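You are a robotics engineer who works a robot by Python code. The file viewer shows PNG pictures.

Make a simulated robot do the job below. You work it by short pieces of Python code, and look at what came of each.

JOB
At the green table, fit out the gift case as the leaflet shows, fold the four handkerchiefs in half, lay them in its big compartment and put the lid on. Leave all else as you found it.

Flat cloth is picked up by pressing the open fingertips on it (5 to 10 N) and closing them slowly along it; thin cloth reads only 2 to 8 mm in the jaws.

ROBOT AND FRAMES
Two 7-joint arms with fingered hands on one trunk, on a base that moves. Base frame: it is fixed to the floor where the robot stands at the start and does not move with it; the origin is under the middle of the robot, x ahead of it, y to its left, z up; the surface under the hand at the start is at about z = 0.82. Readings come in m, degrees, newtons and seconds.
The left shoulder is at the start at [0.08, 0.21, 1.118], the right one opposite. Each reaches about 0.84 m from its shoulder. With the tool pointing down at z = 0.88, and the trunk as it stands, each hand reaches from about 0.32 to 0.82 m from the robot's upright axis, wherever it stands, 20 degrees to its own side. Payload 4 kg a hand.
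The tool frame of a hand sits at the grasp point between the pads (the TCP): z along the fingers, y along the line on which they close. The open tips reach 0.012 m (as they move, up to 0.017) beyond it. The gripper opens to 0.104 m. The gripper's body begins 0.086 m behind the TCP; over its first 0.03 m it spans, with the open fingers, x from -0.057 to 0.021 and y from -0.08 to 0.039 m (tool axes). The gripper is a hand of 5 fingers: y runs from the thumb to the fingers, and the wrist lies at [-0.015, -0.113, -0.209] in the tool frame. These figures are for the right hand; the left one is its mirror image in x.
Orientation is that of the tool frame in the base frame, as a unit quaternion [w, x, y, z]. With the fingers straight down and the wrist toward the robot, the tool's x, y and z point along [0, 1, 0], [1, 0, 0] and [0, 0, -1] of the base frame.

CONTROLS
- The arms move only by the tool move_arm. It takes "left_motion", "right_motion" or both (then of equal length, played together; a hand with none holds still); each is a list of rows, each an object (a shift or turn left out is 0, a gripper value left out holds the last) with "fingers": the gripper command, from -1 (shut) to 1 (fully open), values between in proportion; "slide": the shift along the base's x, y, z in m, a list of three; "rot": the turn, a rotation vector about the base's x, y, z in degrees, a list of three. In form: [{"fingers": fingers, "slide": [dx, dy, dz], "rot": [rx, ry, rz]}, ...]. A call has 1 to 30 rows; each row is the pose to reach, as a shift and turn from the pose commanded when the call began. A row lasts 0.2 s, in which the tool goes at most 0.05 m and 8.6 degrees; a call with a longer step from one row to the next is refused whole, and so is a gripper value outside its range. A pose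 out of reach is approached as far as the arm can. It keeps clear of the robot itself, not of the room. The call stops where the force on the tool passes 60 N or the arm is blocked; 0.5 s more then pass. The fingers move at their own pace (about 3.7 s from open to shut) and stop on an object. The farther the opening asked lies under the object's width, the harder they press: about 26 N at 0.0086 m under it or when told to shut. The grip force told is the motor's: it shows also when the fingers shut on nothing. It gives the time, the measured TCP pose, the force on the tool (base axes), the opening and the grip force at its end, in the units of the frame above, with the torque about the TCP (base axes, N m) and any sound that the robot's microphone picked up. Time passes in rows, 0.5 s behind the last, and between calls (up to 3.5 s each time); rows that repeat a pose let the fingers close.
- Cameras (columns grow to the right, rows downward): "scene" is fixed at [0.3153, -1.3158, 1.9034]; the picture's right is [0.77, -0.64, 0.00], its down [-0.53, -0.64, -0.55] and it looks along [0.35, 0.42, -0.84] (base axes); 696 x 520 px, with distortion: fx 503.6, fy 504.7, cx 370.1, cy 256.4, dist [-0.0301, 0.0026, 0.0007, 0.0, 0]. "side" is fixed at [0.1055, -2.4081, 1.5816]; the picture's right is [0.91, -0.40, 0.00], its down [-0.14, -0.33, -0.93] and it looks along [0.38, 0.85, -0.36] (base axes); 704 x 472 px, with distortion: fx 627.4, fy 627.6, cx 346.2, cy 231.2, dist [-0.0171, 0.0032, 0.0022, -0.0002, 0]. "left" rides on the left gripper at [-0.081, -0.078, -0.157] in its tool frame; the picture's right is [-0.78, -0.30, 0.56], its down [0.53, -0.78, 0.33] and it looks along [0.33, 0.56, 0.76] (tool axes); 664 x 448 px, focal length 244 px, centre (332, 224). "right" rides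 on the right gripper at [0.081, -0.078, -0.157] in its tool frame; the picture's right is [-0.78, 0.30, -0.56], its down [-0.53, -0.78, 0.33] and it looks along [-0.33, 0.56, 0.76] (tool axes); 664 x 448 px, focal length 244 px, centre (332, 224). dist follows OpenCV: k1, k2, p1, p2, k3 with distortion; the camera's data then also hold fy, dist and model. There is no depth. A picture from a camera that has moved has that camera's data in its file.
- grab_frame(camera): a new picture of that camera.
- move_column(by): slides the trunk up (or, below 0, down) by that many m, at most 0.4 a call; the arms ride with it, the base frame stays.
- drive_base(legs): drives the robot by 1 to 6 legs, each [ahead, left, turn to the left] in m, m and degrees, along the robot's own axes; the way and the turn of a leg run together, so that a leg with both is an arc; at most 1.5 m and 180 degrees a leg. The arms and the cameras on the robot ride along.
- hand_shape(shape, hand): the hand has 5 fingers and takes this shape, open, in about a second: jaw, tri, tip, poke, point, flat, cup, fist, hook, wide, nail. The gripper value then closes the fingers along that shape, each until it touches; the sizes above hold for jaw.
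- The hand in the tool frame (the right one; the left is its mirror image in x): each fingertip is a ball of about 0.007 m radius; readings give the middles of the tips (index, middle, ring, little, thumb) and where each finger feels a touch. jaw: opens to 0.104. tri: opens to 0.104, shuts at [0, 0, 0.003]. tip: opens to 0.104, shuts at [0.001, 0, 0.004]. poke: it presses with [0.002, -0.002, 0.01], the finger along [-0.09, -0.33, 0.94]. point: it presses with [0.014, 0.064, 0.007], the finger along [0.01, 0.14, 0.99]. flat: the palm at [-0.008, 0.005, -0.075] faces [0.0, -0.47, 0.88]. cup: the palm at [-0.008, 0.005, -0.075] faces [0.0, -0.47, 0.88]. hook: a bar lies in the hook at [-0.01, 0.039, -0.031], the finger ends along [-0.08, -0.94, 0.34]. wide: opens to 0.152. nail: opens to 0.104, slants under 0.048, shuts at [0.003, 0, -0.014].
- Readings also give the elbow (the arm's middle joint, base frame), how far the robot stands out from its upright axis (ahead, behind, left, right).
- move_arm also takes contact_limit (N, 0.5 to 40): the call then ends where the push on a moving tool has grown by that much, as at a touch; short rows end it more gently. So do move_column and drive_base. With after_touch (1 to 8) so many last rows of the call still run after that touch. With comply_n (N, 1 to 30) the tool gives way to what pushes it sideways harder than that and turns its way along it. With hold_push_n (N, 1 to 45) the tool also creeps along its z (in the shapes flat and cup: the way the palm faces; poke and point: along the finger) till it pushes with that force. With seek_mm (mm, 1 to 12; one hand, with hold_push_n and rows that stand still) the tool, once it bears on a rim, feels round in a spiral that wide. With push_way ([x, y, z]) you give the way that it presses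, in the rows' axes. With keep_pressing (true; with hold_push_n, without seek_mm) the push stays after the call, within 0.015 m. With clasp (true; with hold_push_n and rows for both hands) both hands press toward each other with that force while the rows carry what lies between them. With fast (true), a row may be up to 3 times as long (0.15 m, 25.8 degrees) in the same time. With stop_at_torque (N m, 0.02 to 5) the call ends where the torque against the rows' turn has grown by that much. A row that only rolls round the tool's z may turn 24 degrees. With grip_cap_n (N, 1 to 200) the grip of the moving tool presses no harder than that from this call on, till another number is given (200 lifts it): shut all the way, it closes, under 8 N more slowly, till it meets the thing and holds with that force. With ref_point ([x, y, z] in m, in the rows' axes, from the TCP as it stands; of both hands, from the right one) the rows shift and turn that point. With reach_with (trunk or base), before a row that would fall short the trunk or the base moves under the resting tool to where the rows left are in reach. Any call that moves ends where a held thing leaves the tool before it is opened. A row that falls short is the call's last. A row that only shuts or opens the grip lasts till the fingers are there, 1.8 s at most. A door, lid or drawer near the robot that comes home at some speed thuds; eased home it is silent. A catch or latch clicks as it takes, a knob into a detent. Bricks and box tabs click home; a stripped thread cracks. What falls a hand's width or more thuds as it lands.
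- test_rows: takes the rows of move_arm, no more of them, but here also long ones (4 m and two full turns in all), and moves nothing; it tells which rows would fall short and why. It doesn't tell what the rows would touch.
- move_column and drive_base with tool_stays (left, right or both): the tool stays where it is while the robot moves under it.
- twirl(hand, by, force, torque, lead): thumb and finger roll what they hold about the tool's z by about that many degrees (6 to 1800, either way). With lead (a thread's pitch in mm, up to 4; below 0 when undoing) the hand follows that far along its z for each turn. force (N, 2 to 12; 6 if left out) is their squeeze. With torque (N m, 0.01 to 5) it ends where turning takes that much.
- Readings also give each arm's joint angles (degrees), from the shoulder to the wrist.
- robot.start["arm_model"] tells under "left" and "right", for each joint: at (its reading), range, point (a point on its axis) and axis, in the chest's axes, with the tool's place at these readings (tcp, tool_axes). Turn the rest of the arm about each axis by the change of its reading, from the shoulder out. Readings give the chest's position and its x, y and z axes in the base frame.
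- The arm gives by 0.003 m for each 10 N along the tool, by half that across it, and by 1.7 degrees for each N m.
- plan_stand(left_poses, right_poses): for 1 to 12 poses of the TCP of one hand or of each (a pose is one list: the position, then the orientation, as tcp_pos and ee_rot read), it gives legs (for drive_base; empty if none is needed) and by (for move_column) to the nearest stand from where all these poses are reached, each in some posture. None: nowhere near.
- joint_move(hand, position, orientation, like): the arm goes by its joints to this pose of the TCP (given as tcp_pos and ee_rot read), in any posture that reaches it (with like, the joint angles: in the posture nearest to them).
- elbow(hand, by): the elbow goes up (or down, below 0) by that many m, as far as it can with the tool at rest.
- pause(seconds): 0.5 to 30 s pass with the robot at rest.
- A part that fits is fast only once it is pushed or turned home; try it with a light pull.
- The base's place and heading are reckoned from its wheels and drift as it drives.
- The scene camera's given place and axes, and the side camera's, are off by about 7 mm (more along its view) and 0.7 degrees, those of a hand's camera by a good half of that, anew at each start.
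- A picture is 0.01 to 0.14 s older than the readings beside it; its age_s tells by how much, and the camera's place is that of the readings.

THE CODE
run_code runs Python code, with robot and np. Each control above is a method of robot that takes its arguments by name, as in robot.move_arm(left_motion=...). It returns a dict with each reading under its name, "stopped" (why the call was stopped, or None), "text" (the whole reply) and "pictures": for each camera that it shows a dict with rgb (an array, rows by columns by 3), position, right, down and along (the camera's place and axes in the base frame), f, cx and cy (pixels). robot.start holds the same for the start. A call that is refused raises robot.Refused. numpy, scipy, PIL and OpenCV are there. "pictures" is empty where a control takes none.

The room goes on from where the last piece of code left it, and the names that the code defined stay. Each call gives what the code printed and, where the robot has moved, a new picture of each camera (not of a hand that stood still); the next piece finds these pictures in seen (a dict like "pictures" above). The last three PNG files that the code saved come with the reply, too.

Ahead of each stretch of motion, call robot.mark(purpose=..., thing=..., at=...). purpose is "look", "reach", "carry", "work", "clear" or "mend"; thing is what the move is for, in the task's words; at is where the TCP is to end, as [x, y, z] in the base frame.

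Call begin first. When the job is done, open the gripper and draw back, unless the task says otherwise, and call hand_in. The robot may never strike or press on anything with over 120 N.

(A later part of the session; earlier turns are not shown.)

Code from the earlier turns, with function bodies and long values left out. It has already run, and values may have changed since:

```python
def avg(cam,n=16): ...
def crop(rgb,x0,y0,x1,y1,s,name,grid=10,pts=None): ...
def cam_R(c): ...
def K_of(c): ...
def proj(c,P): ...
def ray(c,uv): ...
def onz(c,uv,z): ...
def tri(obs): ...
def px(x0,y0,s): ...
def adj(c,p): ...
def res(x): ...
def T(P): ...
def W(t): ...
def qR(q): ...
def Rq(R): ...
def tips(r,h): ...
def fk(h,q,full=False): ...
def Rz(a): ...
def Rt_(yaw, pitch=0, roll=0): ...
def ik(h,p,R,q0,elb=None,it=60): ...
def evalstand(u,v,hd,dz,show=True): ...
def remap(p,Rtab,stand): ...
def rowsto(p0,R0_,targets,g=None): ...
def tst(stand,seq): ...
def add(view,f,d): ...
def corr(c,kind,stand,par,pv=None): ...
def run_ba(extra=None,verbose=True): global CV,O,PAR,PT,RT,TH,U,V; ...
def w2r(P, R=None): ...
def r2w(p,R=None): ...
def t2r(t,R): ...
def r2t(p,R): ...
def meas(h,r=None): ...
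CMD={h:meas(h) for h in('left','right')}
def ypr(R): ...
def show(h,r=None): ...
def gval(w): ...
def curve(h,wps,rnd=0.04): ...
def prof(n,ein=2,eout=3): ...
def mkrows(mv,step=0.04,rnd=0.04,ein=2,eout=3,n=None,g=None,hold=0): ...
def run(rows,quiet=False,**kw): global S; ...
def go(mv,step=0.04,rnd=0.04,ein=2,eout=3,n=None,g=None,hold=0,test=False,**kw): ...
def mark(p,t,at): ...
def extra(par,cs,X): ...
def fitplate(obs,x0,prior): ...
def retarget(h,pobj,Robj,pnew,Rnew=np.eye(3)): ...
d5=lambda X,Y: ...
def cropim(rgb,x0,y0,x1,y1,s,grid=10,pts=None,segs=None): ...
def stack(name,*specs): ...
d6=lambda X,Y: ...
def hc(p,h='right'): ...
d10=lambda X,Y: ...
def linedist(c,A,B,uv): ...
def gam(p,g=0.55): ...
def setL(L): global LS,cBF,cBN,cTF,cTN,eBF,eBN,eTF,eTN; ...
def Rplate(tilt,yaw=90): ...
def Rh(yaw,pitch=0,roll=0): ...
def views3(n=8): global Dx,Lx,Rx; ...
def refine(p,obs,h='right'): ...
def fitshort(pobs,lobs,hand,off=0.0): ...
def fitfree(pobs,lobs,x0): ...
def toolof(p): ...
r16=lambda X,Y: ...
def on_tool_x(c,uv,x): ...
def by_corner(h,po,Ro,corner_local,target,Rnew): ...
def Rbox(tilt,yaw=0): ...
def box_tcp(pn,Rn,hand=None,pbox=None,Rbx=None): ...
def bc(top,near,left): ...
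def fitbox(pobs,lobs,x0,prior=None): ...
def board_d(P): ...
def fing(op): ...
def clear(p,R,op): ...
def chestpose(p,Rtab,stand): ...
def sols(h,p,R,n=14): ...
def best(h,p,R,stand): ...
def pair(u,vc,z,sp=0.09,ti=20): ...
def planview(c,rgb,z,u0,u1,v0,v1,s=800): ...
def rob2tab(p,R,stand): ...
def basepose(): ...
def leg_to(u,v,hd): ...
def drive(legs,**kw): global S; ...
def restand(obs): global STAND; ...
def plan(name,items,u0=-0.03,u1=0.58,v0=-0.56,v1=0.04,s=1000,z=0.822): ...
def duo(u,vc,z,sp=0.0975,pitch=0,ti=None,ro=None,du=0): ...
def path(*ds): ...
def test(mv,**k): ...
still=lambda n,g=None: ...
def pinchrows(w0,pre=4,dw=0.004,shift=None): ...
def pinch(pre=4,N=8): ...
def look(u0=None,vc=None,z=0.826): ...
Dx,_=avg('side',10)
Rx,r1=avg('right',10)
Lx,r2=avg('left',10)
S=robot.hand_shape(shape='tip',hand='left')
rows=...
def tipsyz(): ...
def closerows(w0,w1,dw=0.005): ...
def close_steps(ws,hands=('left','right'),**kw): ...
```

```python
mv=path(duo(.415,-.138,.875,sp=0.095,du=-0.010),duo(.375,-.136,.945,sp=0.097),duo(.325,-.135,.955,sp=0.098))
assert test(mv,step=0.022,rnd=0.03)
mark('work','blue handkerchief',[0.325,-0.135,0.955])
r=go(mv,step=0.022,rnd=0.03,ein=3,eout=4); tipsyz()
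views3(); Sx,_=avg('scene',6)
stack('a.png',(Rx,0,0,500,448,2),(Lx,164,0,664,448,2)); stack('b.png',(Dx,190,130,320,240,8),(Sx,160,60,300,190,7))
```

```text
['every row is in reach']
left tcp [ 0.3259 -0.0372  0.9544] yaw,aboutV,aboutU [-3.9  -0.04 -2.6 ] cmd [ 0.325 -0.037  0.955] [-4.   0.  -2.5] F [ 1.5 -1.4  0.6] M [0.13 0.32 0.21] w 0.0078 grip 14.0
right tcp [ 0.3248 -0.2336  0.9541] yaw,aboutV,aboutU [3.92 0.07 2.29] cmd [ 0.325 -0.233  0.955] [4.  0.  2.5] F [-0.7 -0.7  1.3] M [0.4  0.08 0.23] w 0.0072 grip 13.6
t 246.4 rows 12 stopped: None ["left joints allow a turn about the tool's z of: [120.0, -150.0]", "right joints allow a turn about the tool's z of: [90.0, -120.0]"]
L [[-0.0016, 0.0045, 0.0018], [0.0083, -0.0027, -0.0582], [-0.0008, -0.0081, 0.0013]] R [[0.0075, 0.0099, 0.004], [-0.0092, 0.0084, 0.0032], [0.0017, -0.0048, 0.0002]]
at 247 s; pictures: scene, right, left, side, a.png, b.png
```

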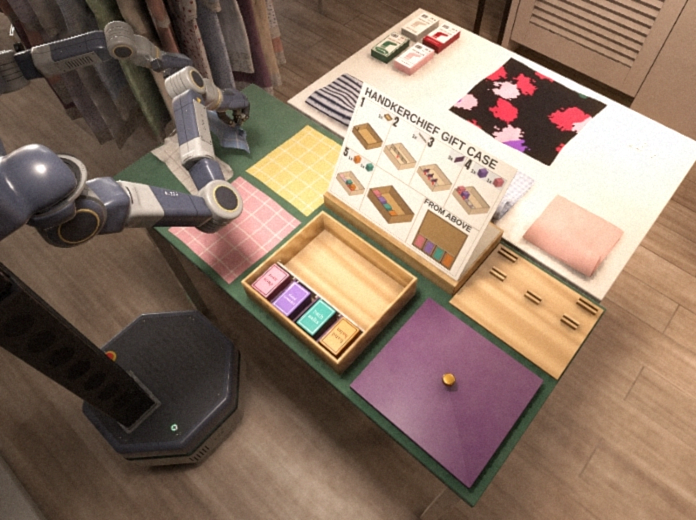

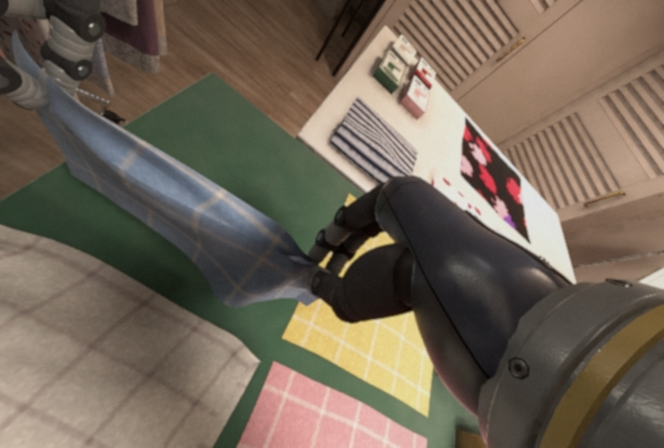

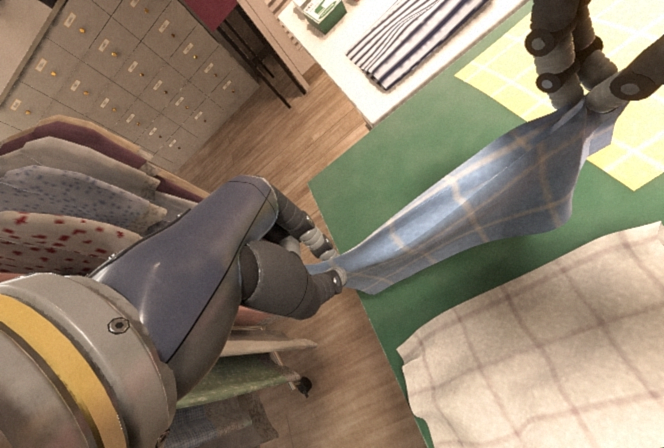

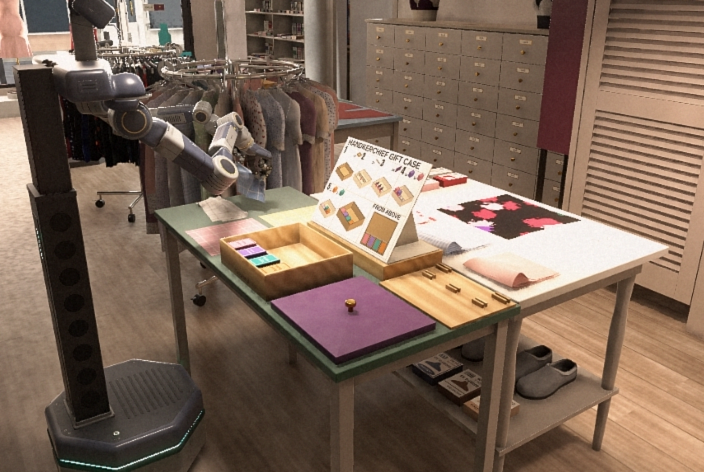

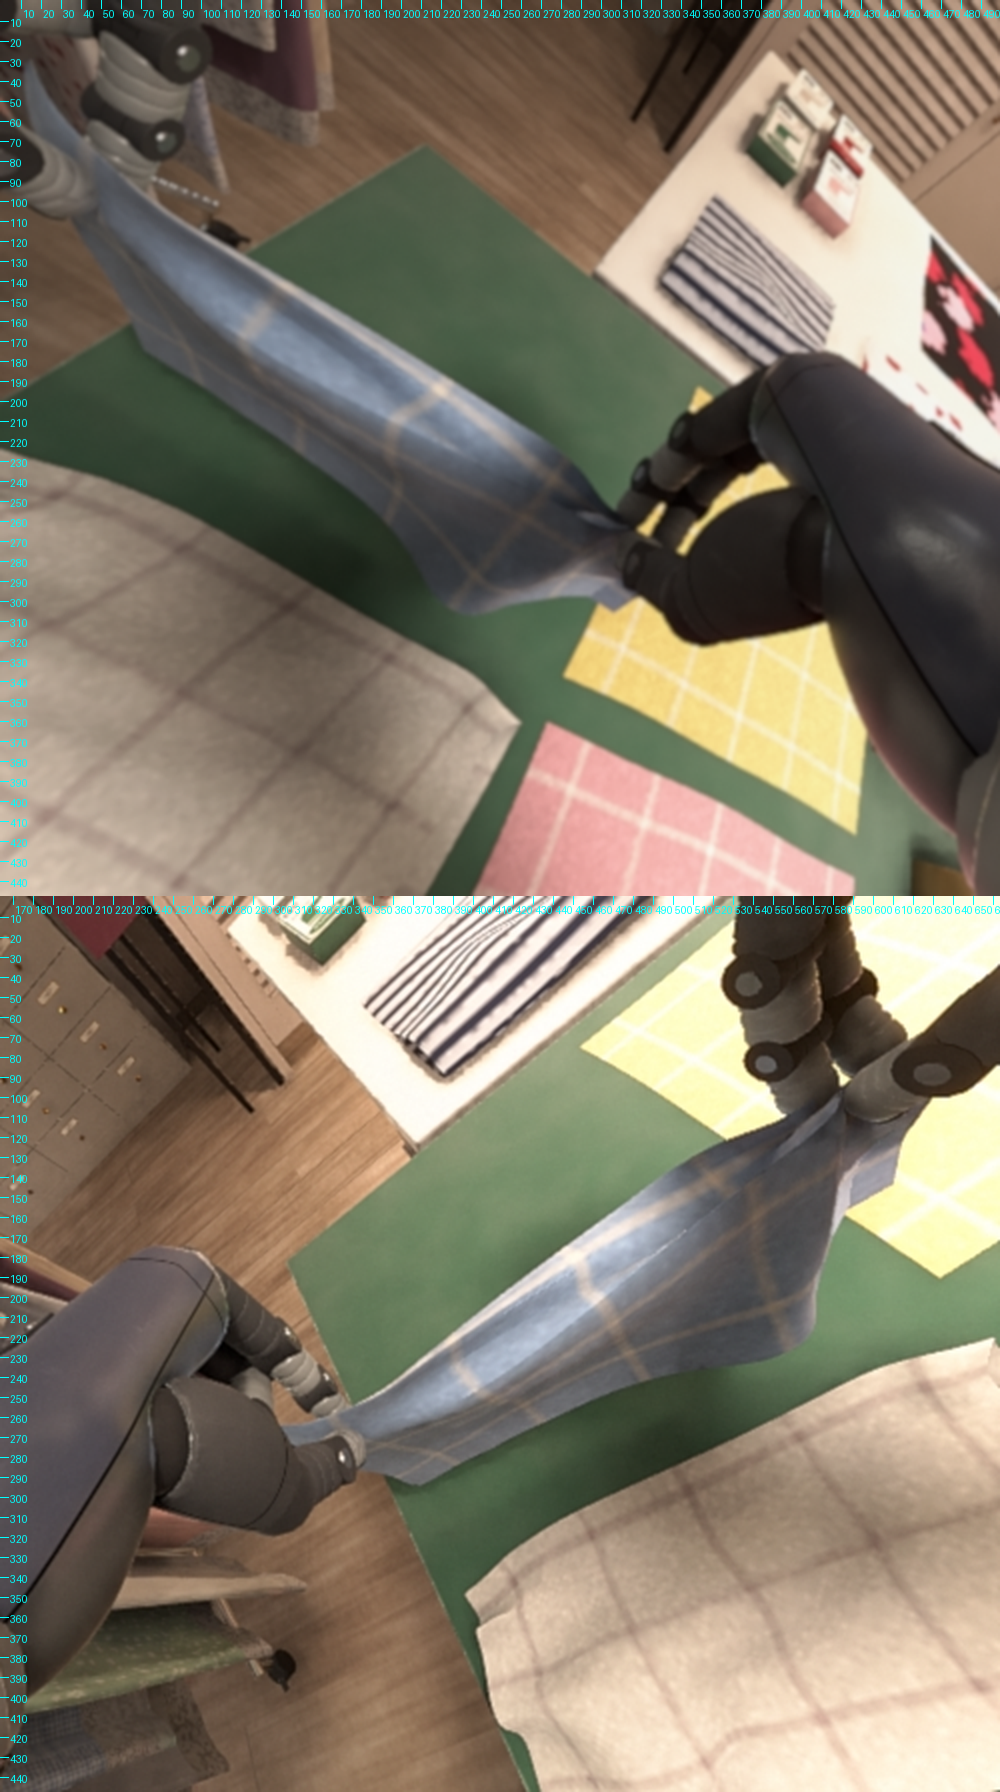

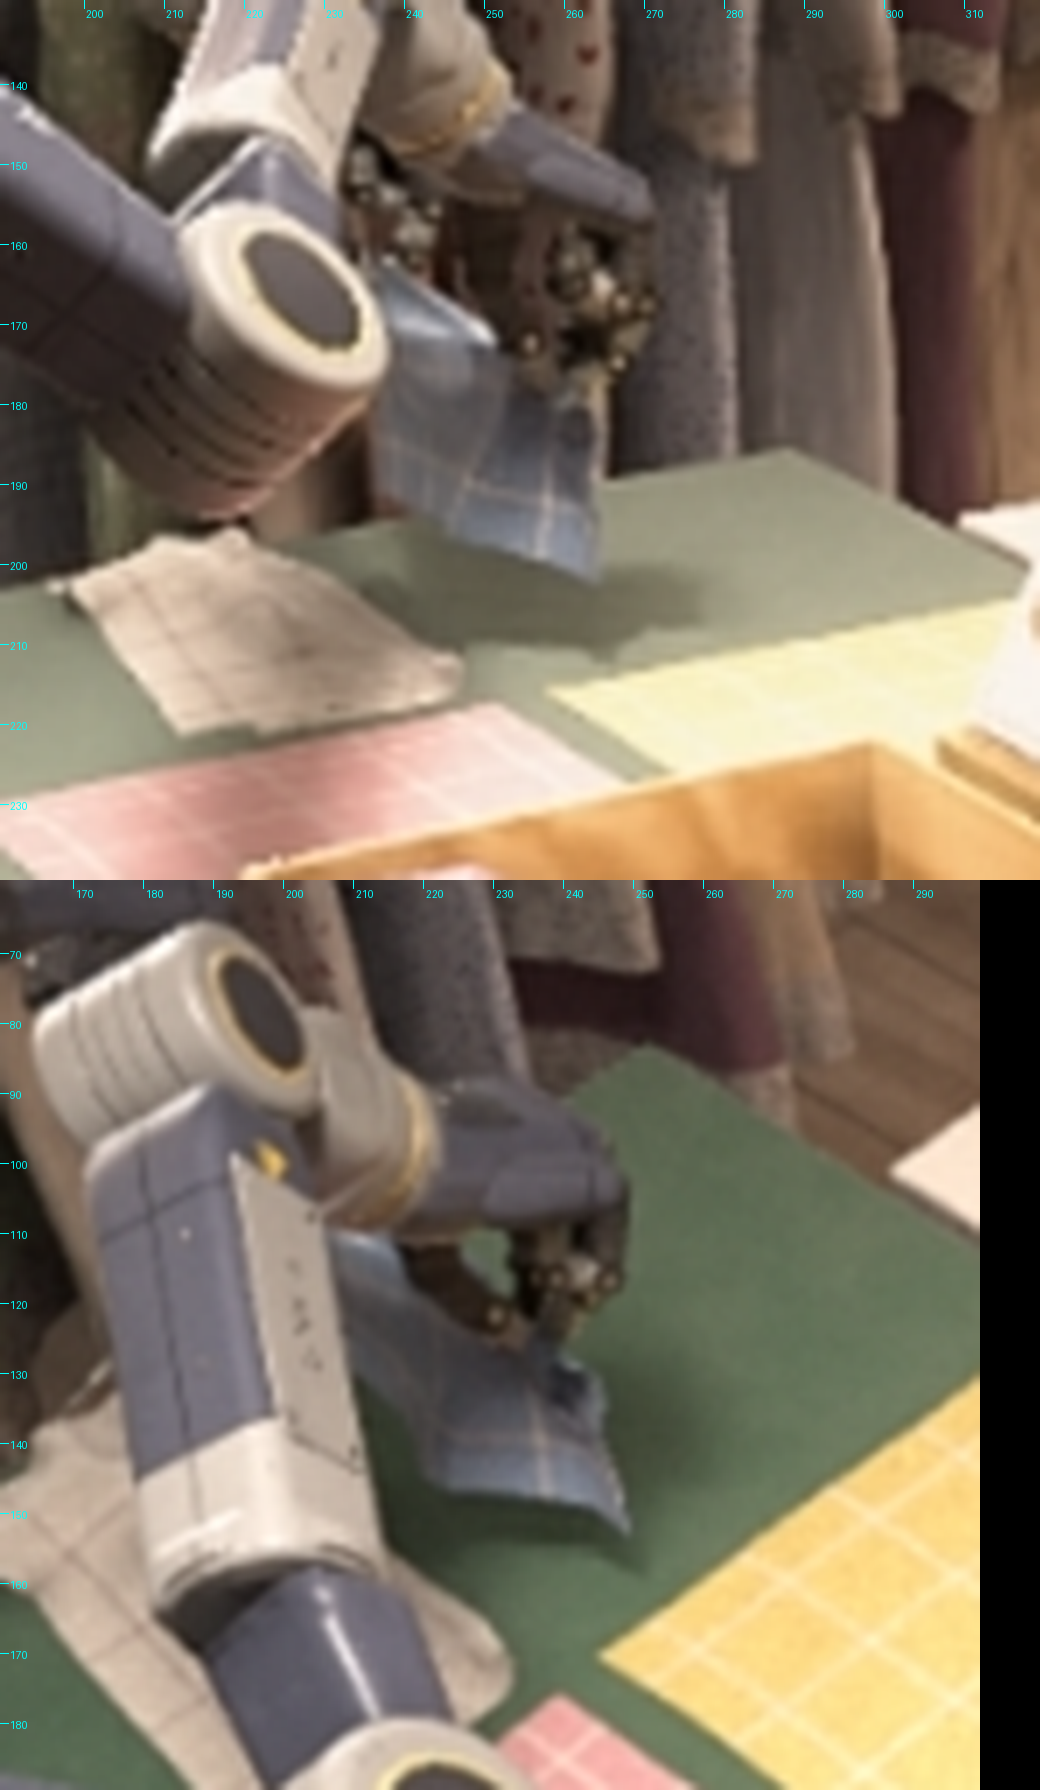

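```python
mv=path(duo(.312,-.135,.94,sp=0.098),duo(.325,-.135,.918,sp=0.098),duo(.412,-.135,.843,sp=0.098))
assert test(mv,step=0.018,rnd=0.012)
mark('work','blue handkerchief',[0.412,-0.135,0.843])
r=go(mv,step=0.018,rnd=0.012,ein=2,eout=3)
views3(); plan('d.png',[(hc(Lx,'left'),Lx),(hc(Rx),Rx)],u0=0.22,u1=0.54,v0=-0.295,v1=0.025,s=2200,z=0.826)
mark('clear','blue handkerchief',[0.42,-0.135,0.843])
r=go(path(duo(.422,-.135,.843,sp=0.098)),n=3,ein=0,eout=0,g=gval(0.03),hold=1)
views3(); stack('a.png',(Rx,0,0,500,448,2),(Lx,164,0,664,448,2)); plan('c.png',[(hc(Lx,'left'),Lx),(hc(Rx),Rx)],u0=0.22,u1=0.54,v0=-0.295,v1=0.025,s=2200,z=0.826)
```

```text
['every row is in reach']
left tcp [ 0.4128 -0.0366  0.8429] yaw,aboutV,aboutU [-3.9  -0.14 -2.36] cmd [ 0.412 -0.037  0.843] [-4.   0.  -2.5] F [ 0.7 -1.9  1.6] M [0.1  0.25 0.43] w 0.0078 grip 14.1
right tcp [ 0.4121 -0.233   0.8424] yaw,aboutV,aboutU [ 3.91 -0.2   2.51] cmd [ 0.412 -0.233  0.843] [4.  0.  2.5] F [-1.  -0.2  3. ] M [0.17 0.07 0.18] w 0.0072 grip 13.6
t 249.8 rows 12 stopped: None ["left joints allow a turn about the tool's z of: [50.0, -80.0]", "right joints allow a turn about the tool's z of: [40.0, -60.0]"]
left tcp [ 0.423  -0.0367  0.8425] yaw,aboutV,aboutU [-3.9   0.03 -2.35] cmd [ 0.422 -0.037  0.843] [-4.   0.  -2.5] F [1.1 0.  2. ] M [-0.09  0.4   0.25] w 0.0282 grip 0.0
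right tcp [ 0.4221 -0.2327  0.8422] yaw,aboutV,aboutU [ 3.91 -0.2   2.51] cmd [ 0.422 -0.233  0.843] [4.  0.  2.5] F [-1.8 -2.1 -0.1] M [ 0.57 -0.31  0.34] w 0.031 grip 0.1
t 251.1 rows 4 stopped: None ["left joints allow a turn about the tool's z of: [50.0, -80.0]", "right joints allow a turn about the tool's z of: [30.0, -50.0]"]
at 251 s; pictures: scene, right, left, side, d.png, a.png, c.png
```

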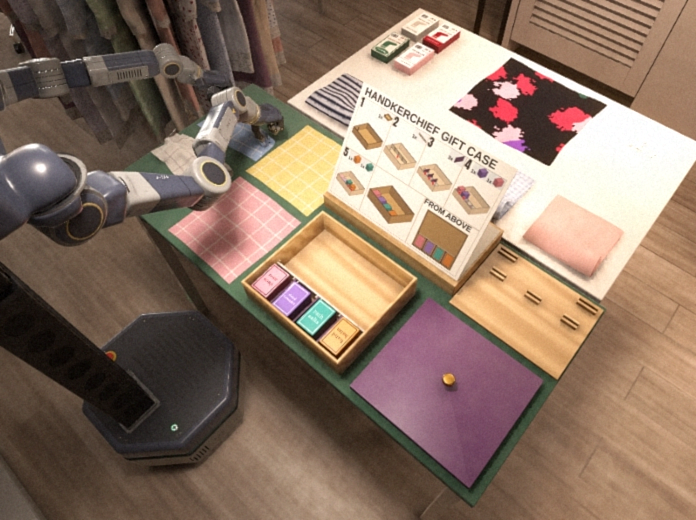

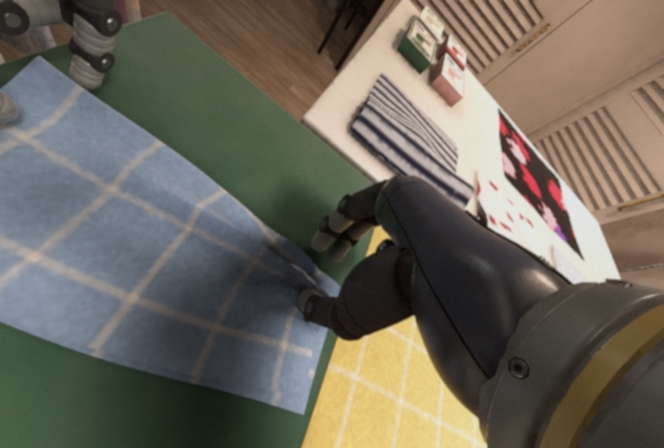

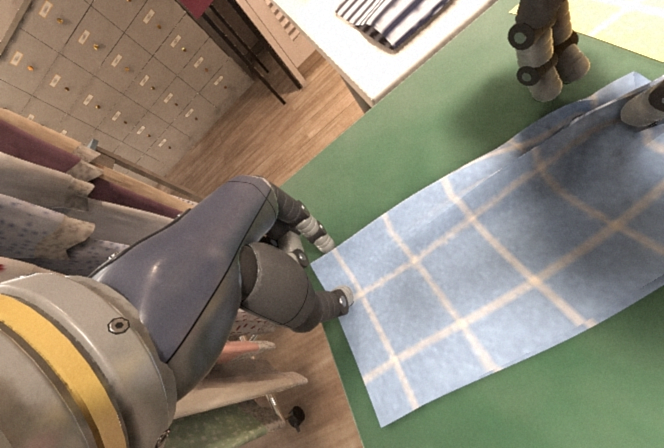

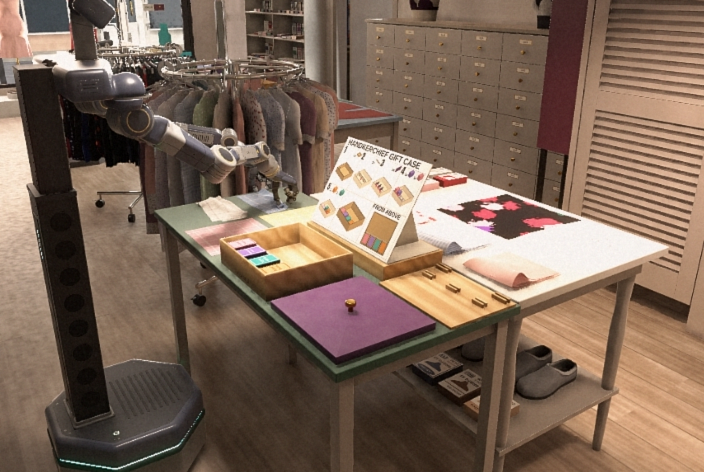

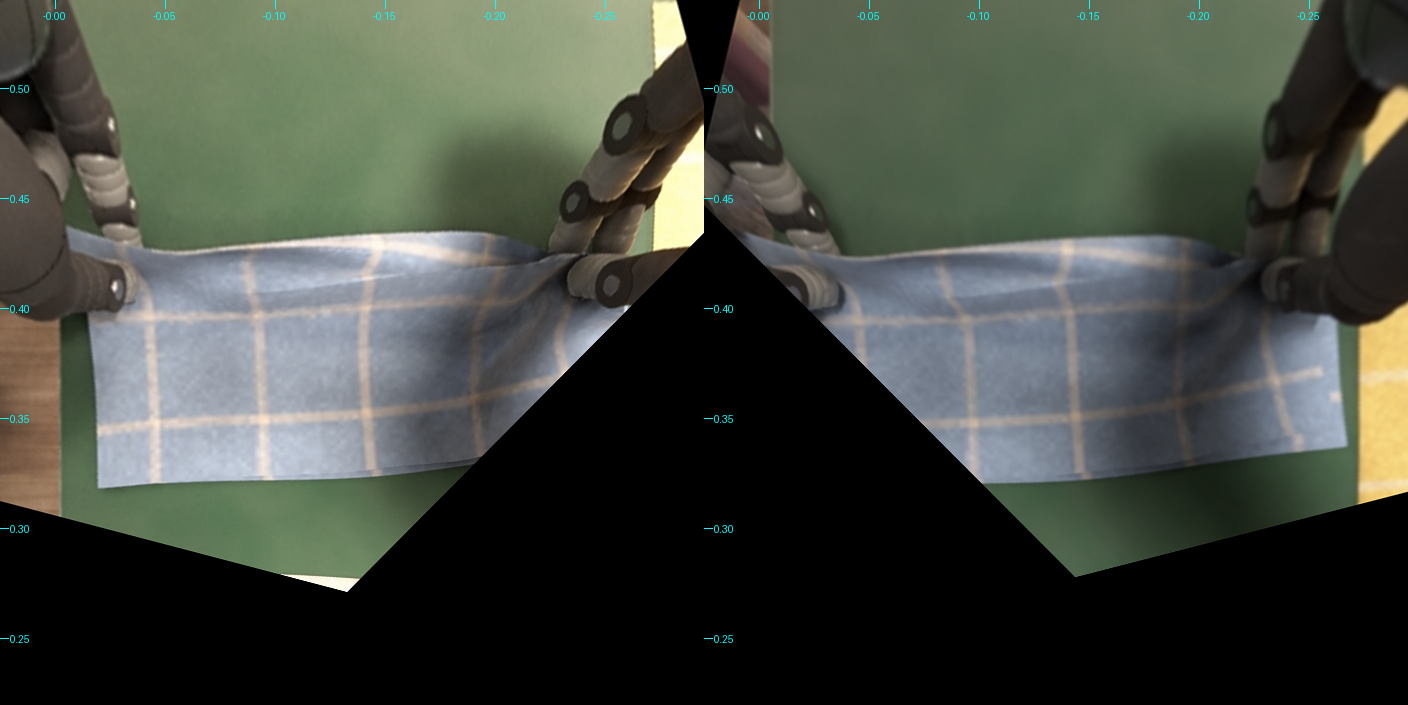

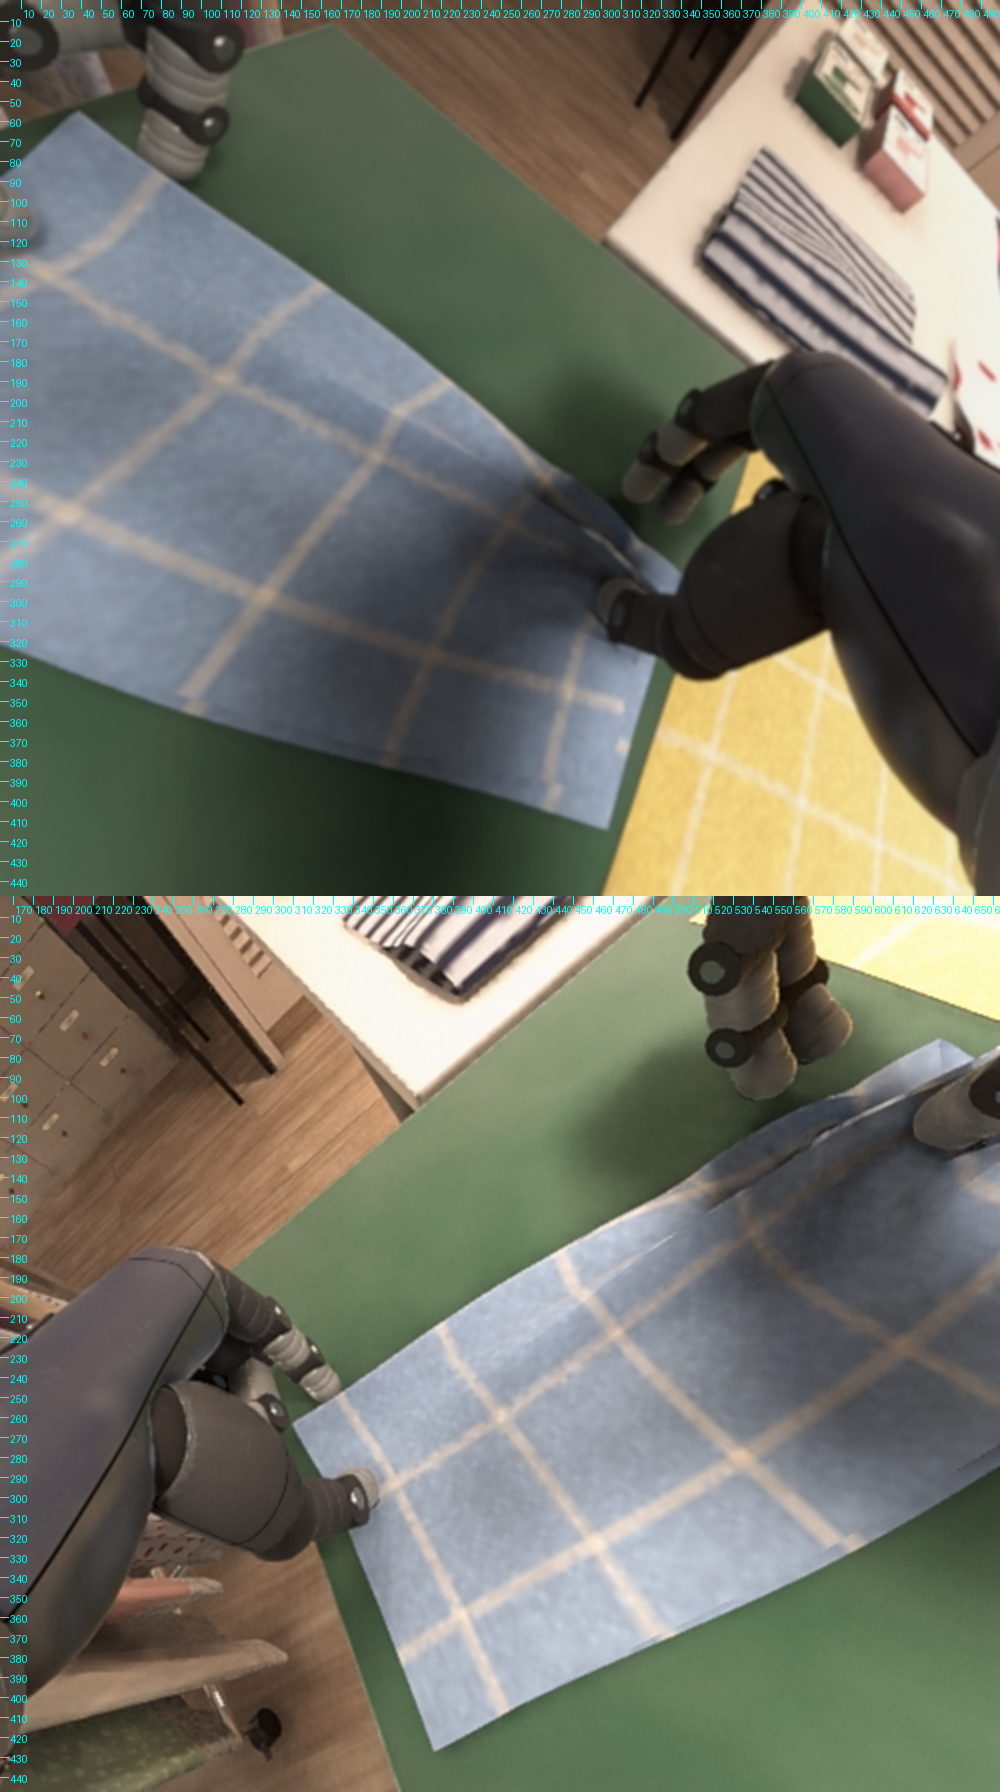

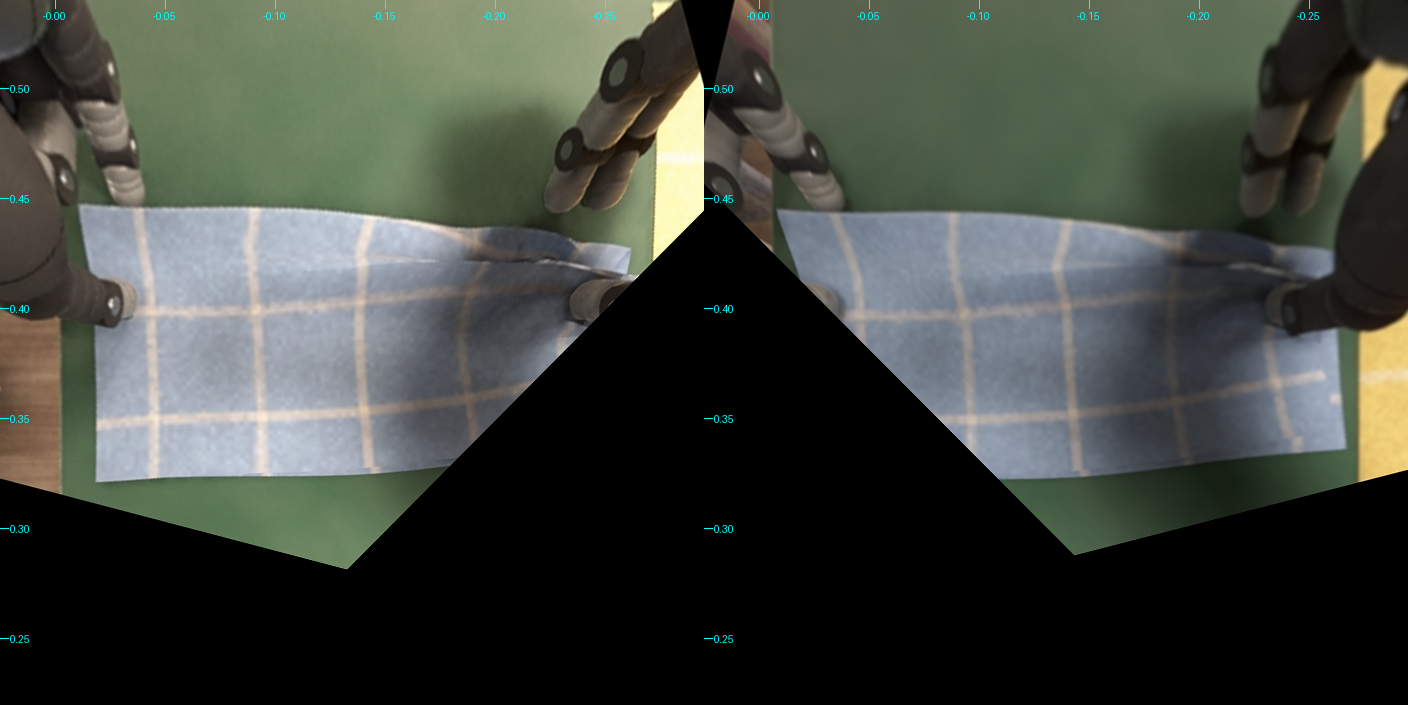

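```python
TI,RO=3,3.5
mv1=path(duo(.424,-.135,.865,sp=0.098),duo(.39,-.17,.915,sp=0.099))
mv2=path(duo(.17,-.385,.91,sp=0.099),duo(.1405,-.399,.875,sp=0.099,du=0.001),duo(.1405,-.399,.8365,sp=0.099,du=0.001))
assert test({h:mv1[h]+mv2[h] for h in mv1},rnd=0.025)
mark('clear','blue handkerchief',[0.39,-0.17,0.915])
r=go(mv1,rnd=0.02,step=0.03,ein=1,eout=1)
views3(); Sx,_=avg('scene',6); plan('d.png',[(hc(Lx,'left'),Lx),(hc(Rx),Rx)],u0=0.22,u1=0.54,v0=-0.295,v1=0.025,s=2200,z=0.826)
S=robot.hand_shape(shape='tip',hand='right')
mark('reach','pink handkerchief',[0.1405,-0.399,0.833])
r=go(mv2,rnd=0.025,ein=2,eout=4,g=gval(0.056))
r=run(still(5),hold_push_n=7.5,grip_cap_n=14); tipsyz()
look(-0.01,-0.40,z=0.822)
```

```text
['every row is in reach']
left tcp [ 0.3909 -0.0706  0.9151] yaw,aboutV,aboutU [-3.08 -0.14 -3.58] cmd [ 0.39  -0.071  0.915] [-3.   0.  -3.5] F [ 1.6 -1.1  2.1] M [0.13 0.46 0.17] w 0.0309 grip 0.1
right tcp [ 0.3896 -0.2688  0.9146] yaw,aboutV,aboutU [ 3.01 -0.38  3.55] cmd [ 0.39  -0.269  0.915] [3.  0.  3.5] F [ 0.6 -0.6 -0.1] M [0.21 0.21 0.41] w 0.0306 grip 0.1
t 252.6 rows 5 stopped: None ["left joints allow a turn about the tool's z of: [80.0, -100.0]", "right joints allow a turn about the tool's z of: [70.0, -90.0]"]
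left tcp [ 0.1416 -0.3005  0.837 ] yaw,aboutV,aboutU [-3.09  0.03 -3.73] cmd [ 0.1415 -0.3     0.8365] [-3.   0.  -3.5] F [1.6 0.4 2. ] M [-0.05  0.34  0.22] w 0.0548 grip 0.1
right tcp [ 0.139  -0.4987  0.8359] yaw,aboutV,aboutU [ 3.08 -0.31  3.63] cmd [ 0.1395 -0.498   0.8365] [3.  0.  3.5] F [-0.7 -1.   3. ] M [0.1 0.1 0.1] w 0.0543 grip 0.0
t 256.9 rows 13 stopped: None ["left joints allow a turn about the tool's z of: [80.0, -60.0]", "right joints allow a turn about the tool's z of: [80.0, -220.0]"]
left tcp [ 0.142  -0.3007  0.8326] yaw,aboutV,aboutU [-3.09  0.03 -3.73] cmd [ 0.142  -0.3007  0.8326] [-3.09  0.03 -3.73] F [ 2.6 -0.5  6.3] M [0.11 0.62 0.35] w 0.055 grip 0.2
right tcp [ 0.1389 -0.4988  0.8318] yaw,aboutV,aboutU [ 3.01 -0.3   3.64] cmd [ 0.1389 -0.4988  0.8318] [ 3.01 -0.3   3.64] F [ 0.7 -1.2  6.1] M [0.2  0.45 0.25] w 0.054 grip 0.1
t 258.0 rows 5 stopped: None ["left joints allow a turn about the tool's z of: [80.0, -100.0]", "right joints allow a turn about the tool's z of: [90.0, -220.0]"]
L [[0.0009, 0.0355, 0.0046], [0.0086, -0.0042, -0.0481], [0.0005, -0.0358, 0.0034]] R [[-0.0006, 0.0354, 0.004], [-0.0092, -0.0037, -0.0469], [-0.0001, -0.0358, 0.0022]]
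at 258 s; pictures: scene, right, left, side, d.png, a.png, c.png
```

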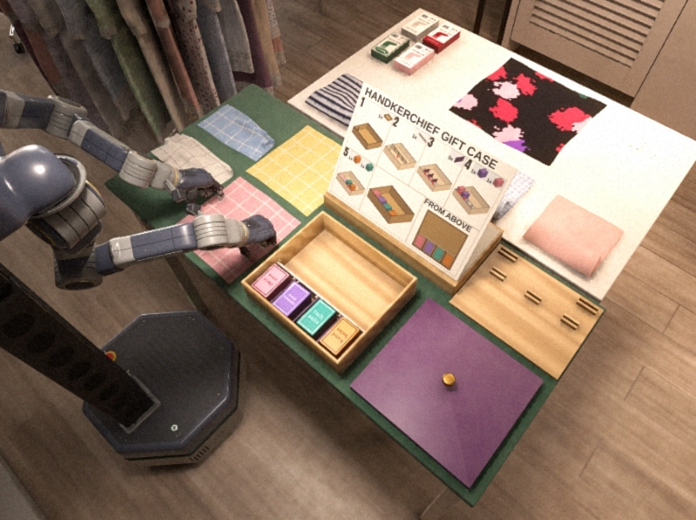

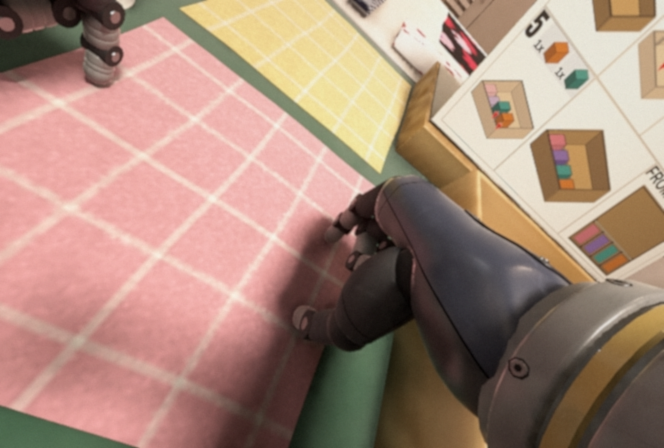

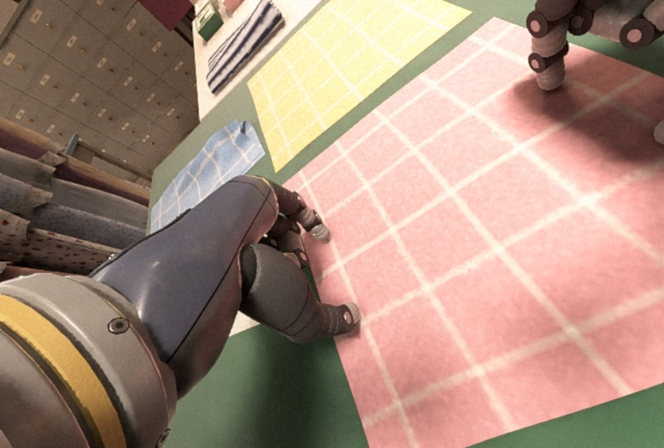

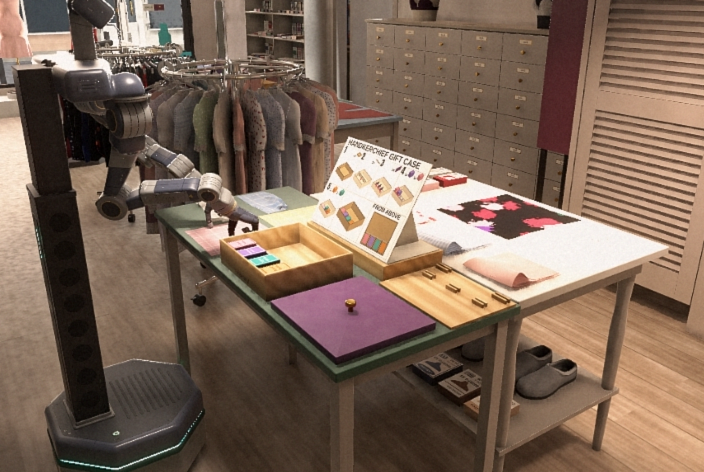

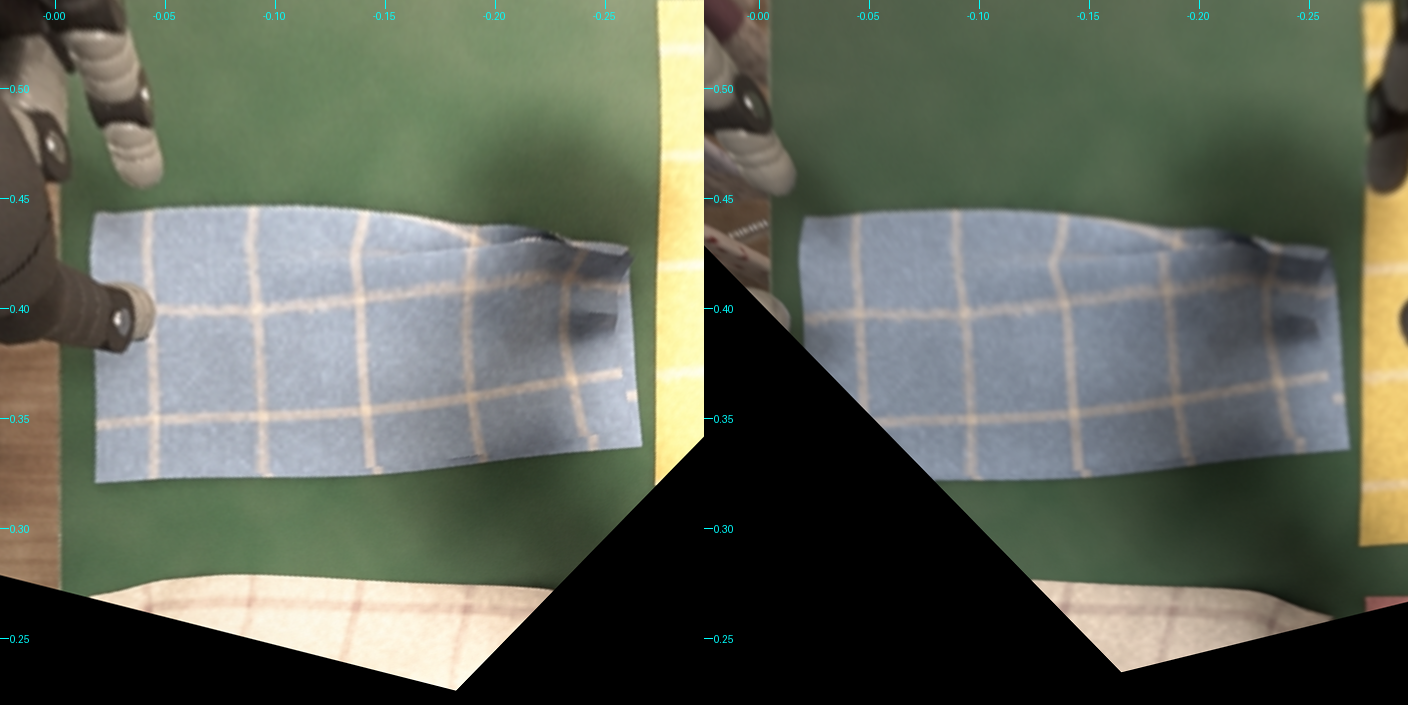

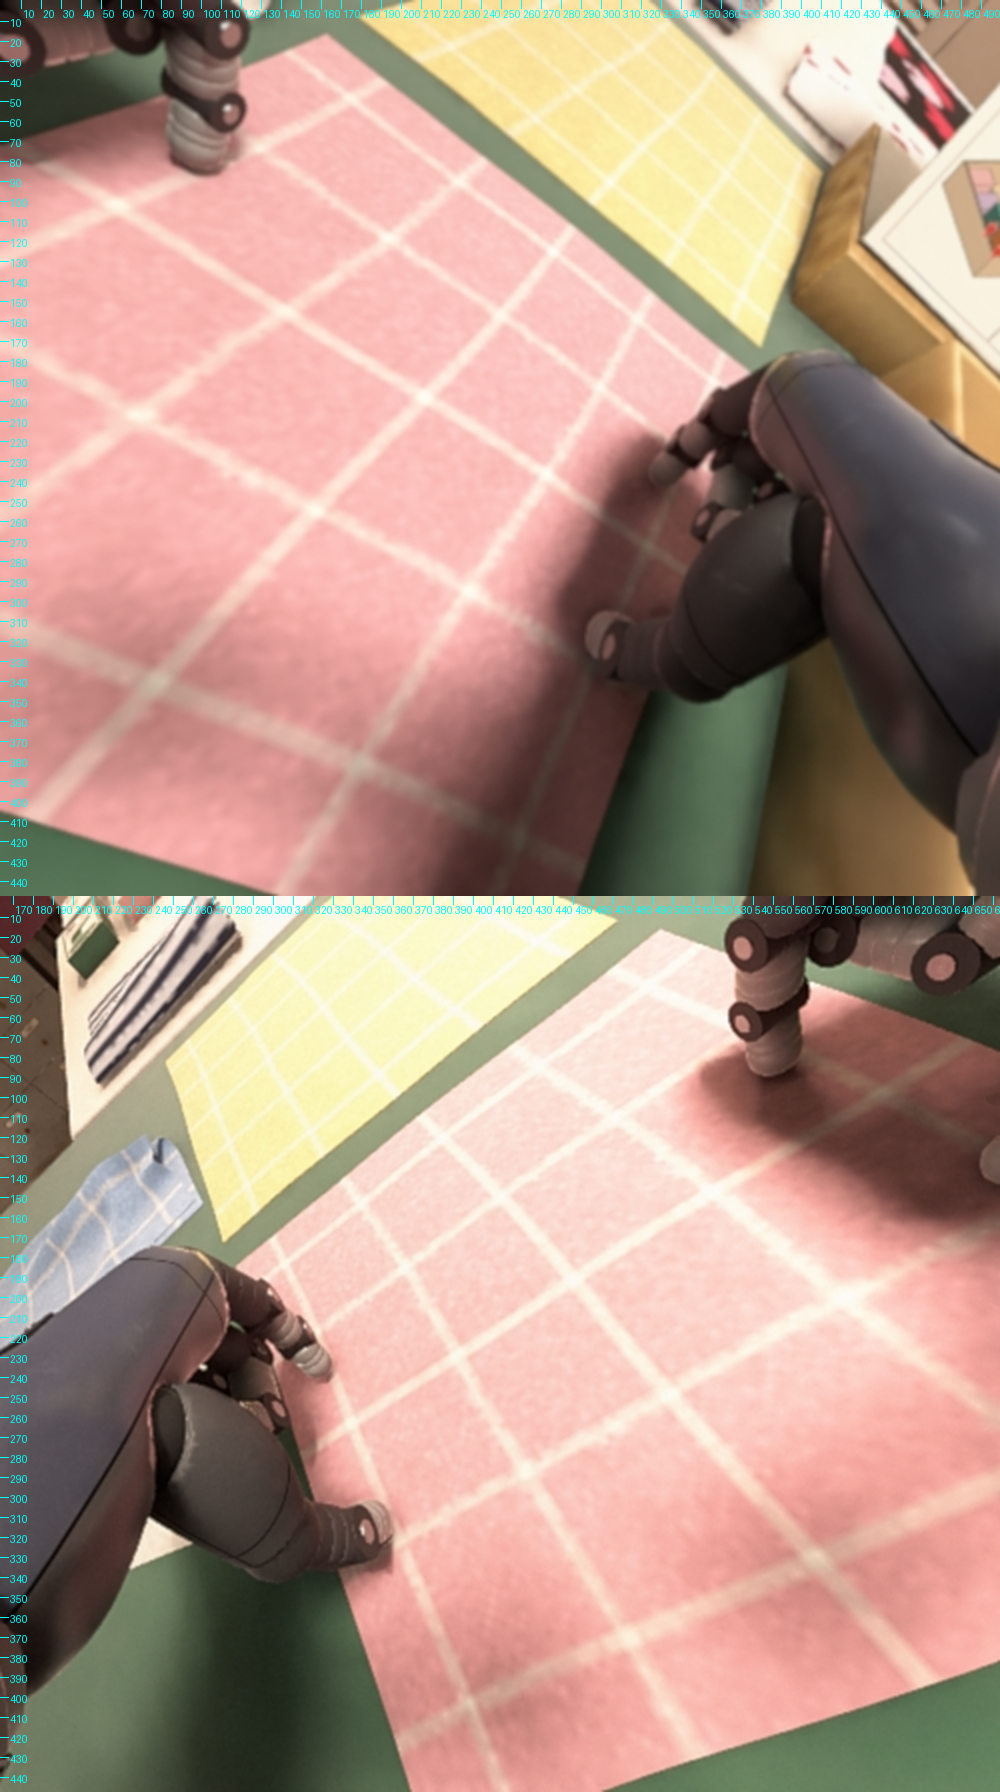

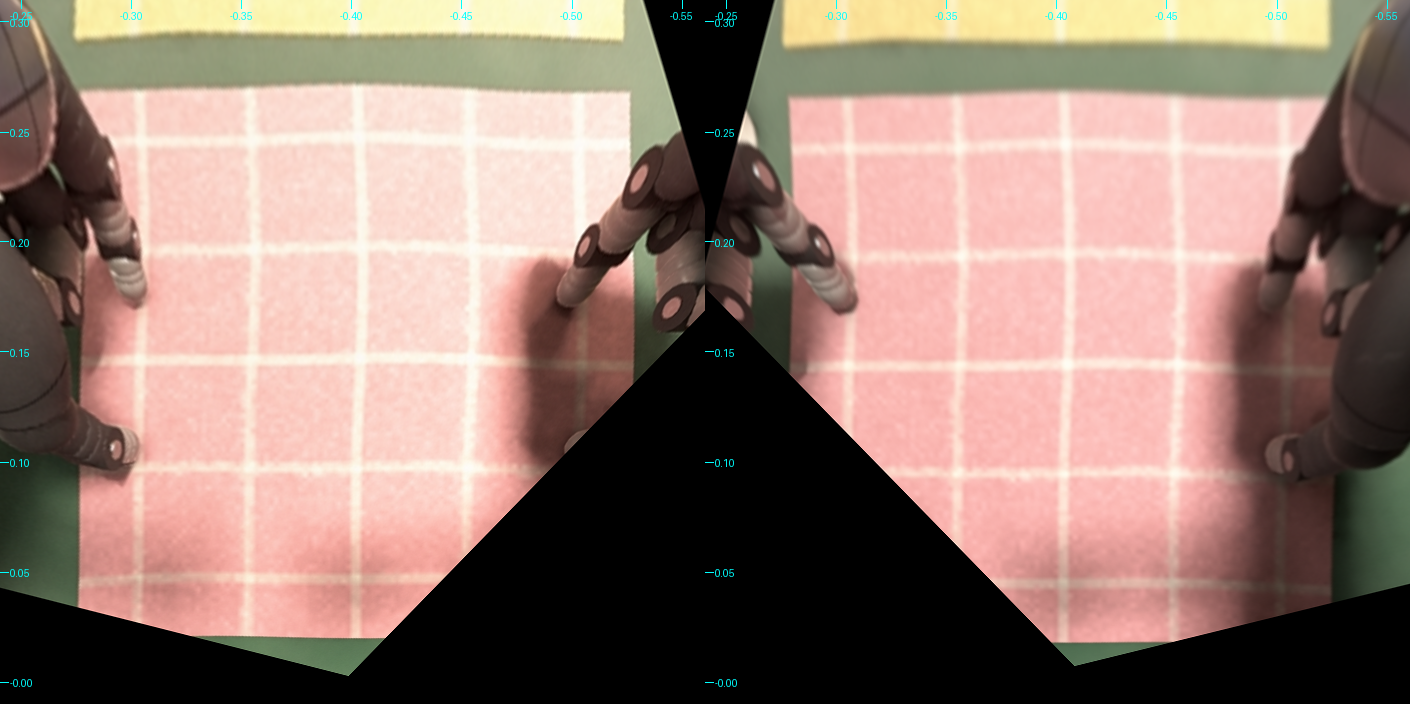

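```python
import inspect
print(CMD)
look(0.15,-0.40,0.822)
```

```text
{'left': (array([ 0.5233, -0.3802,  0.8326]), array([[-0.1043,  0.9945,  0.0062],
       [ 0.9924,  0.1045, -0.0648],
       [-0.0651, -0.0006, -0.9979]])), 'right': (array([ 0.5515, -0.5763,  0.8318]), array([[-0.2095,  0.9778, -0.0081],
       [ 0.9758,  0.2096,  0.0631],
       [ 0.0634,  0.0053, -0.998 ]]))}
at 258 s; pictures: a.png, c.png
```

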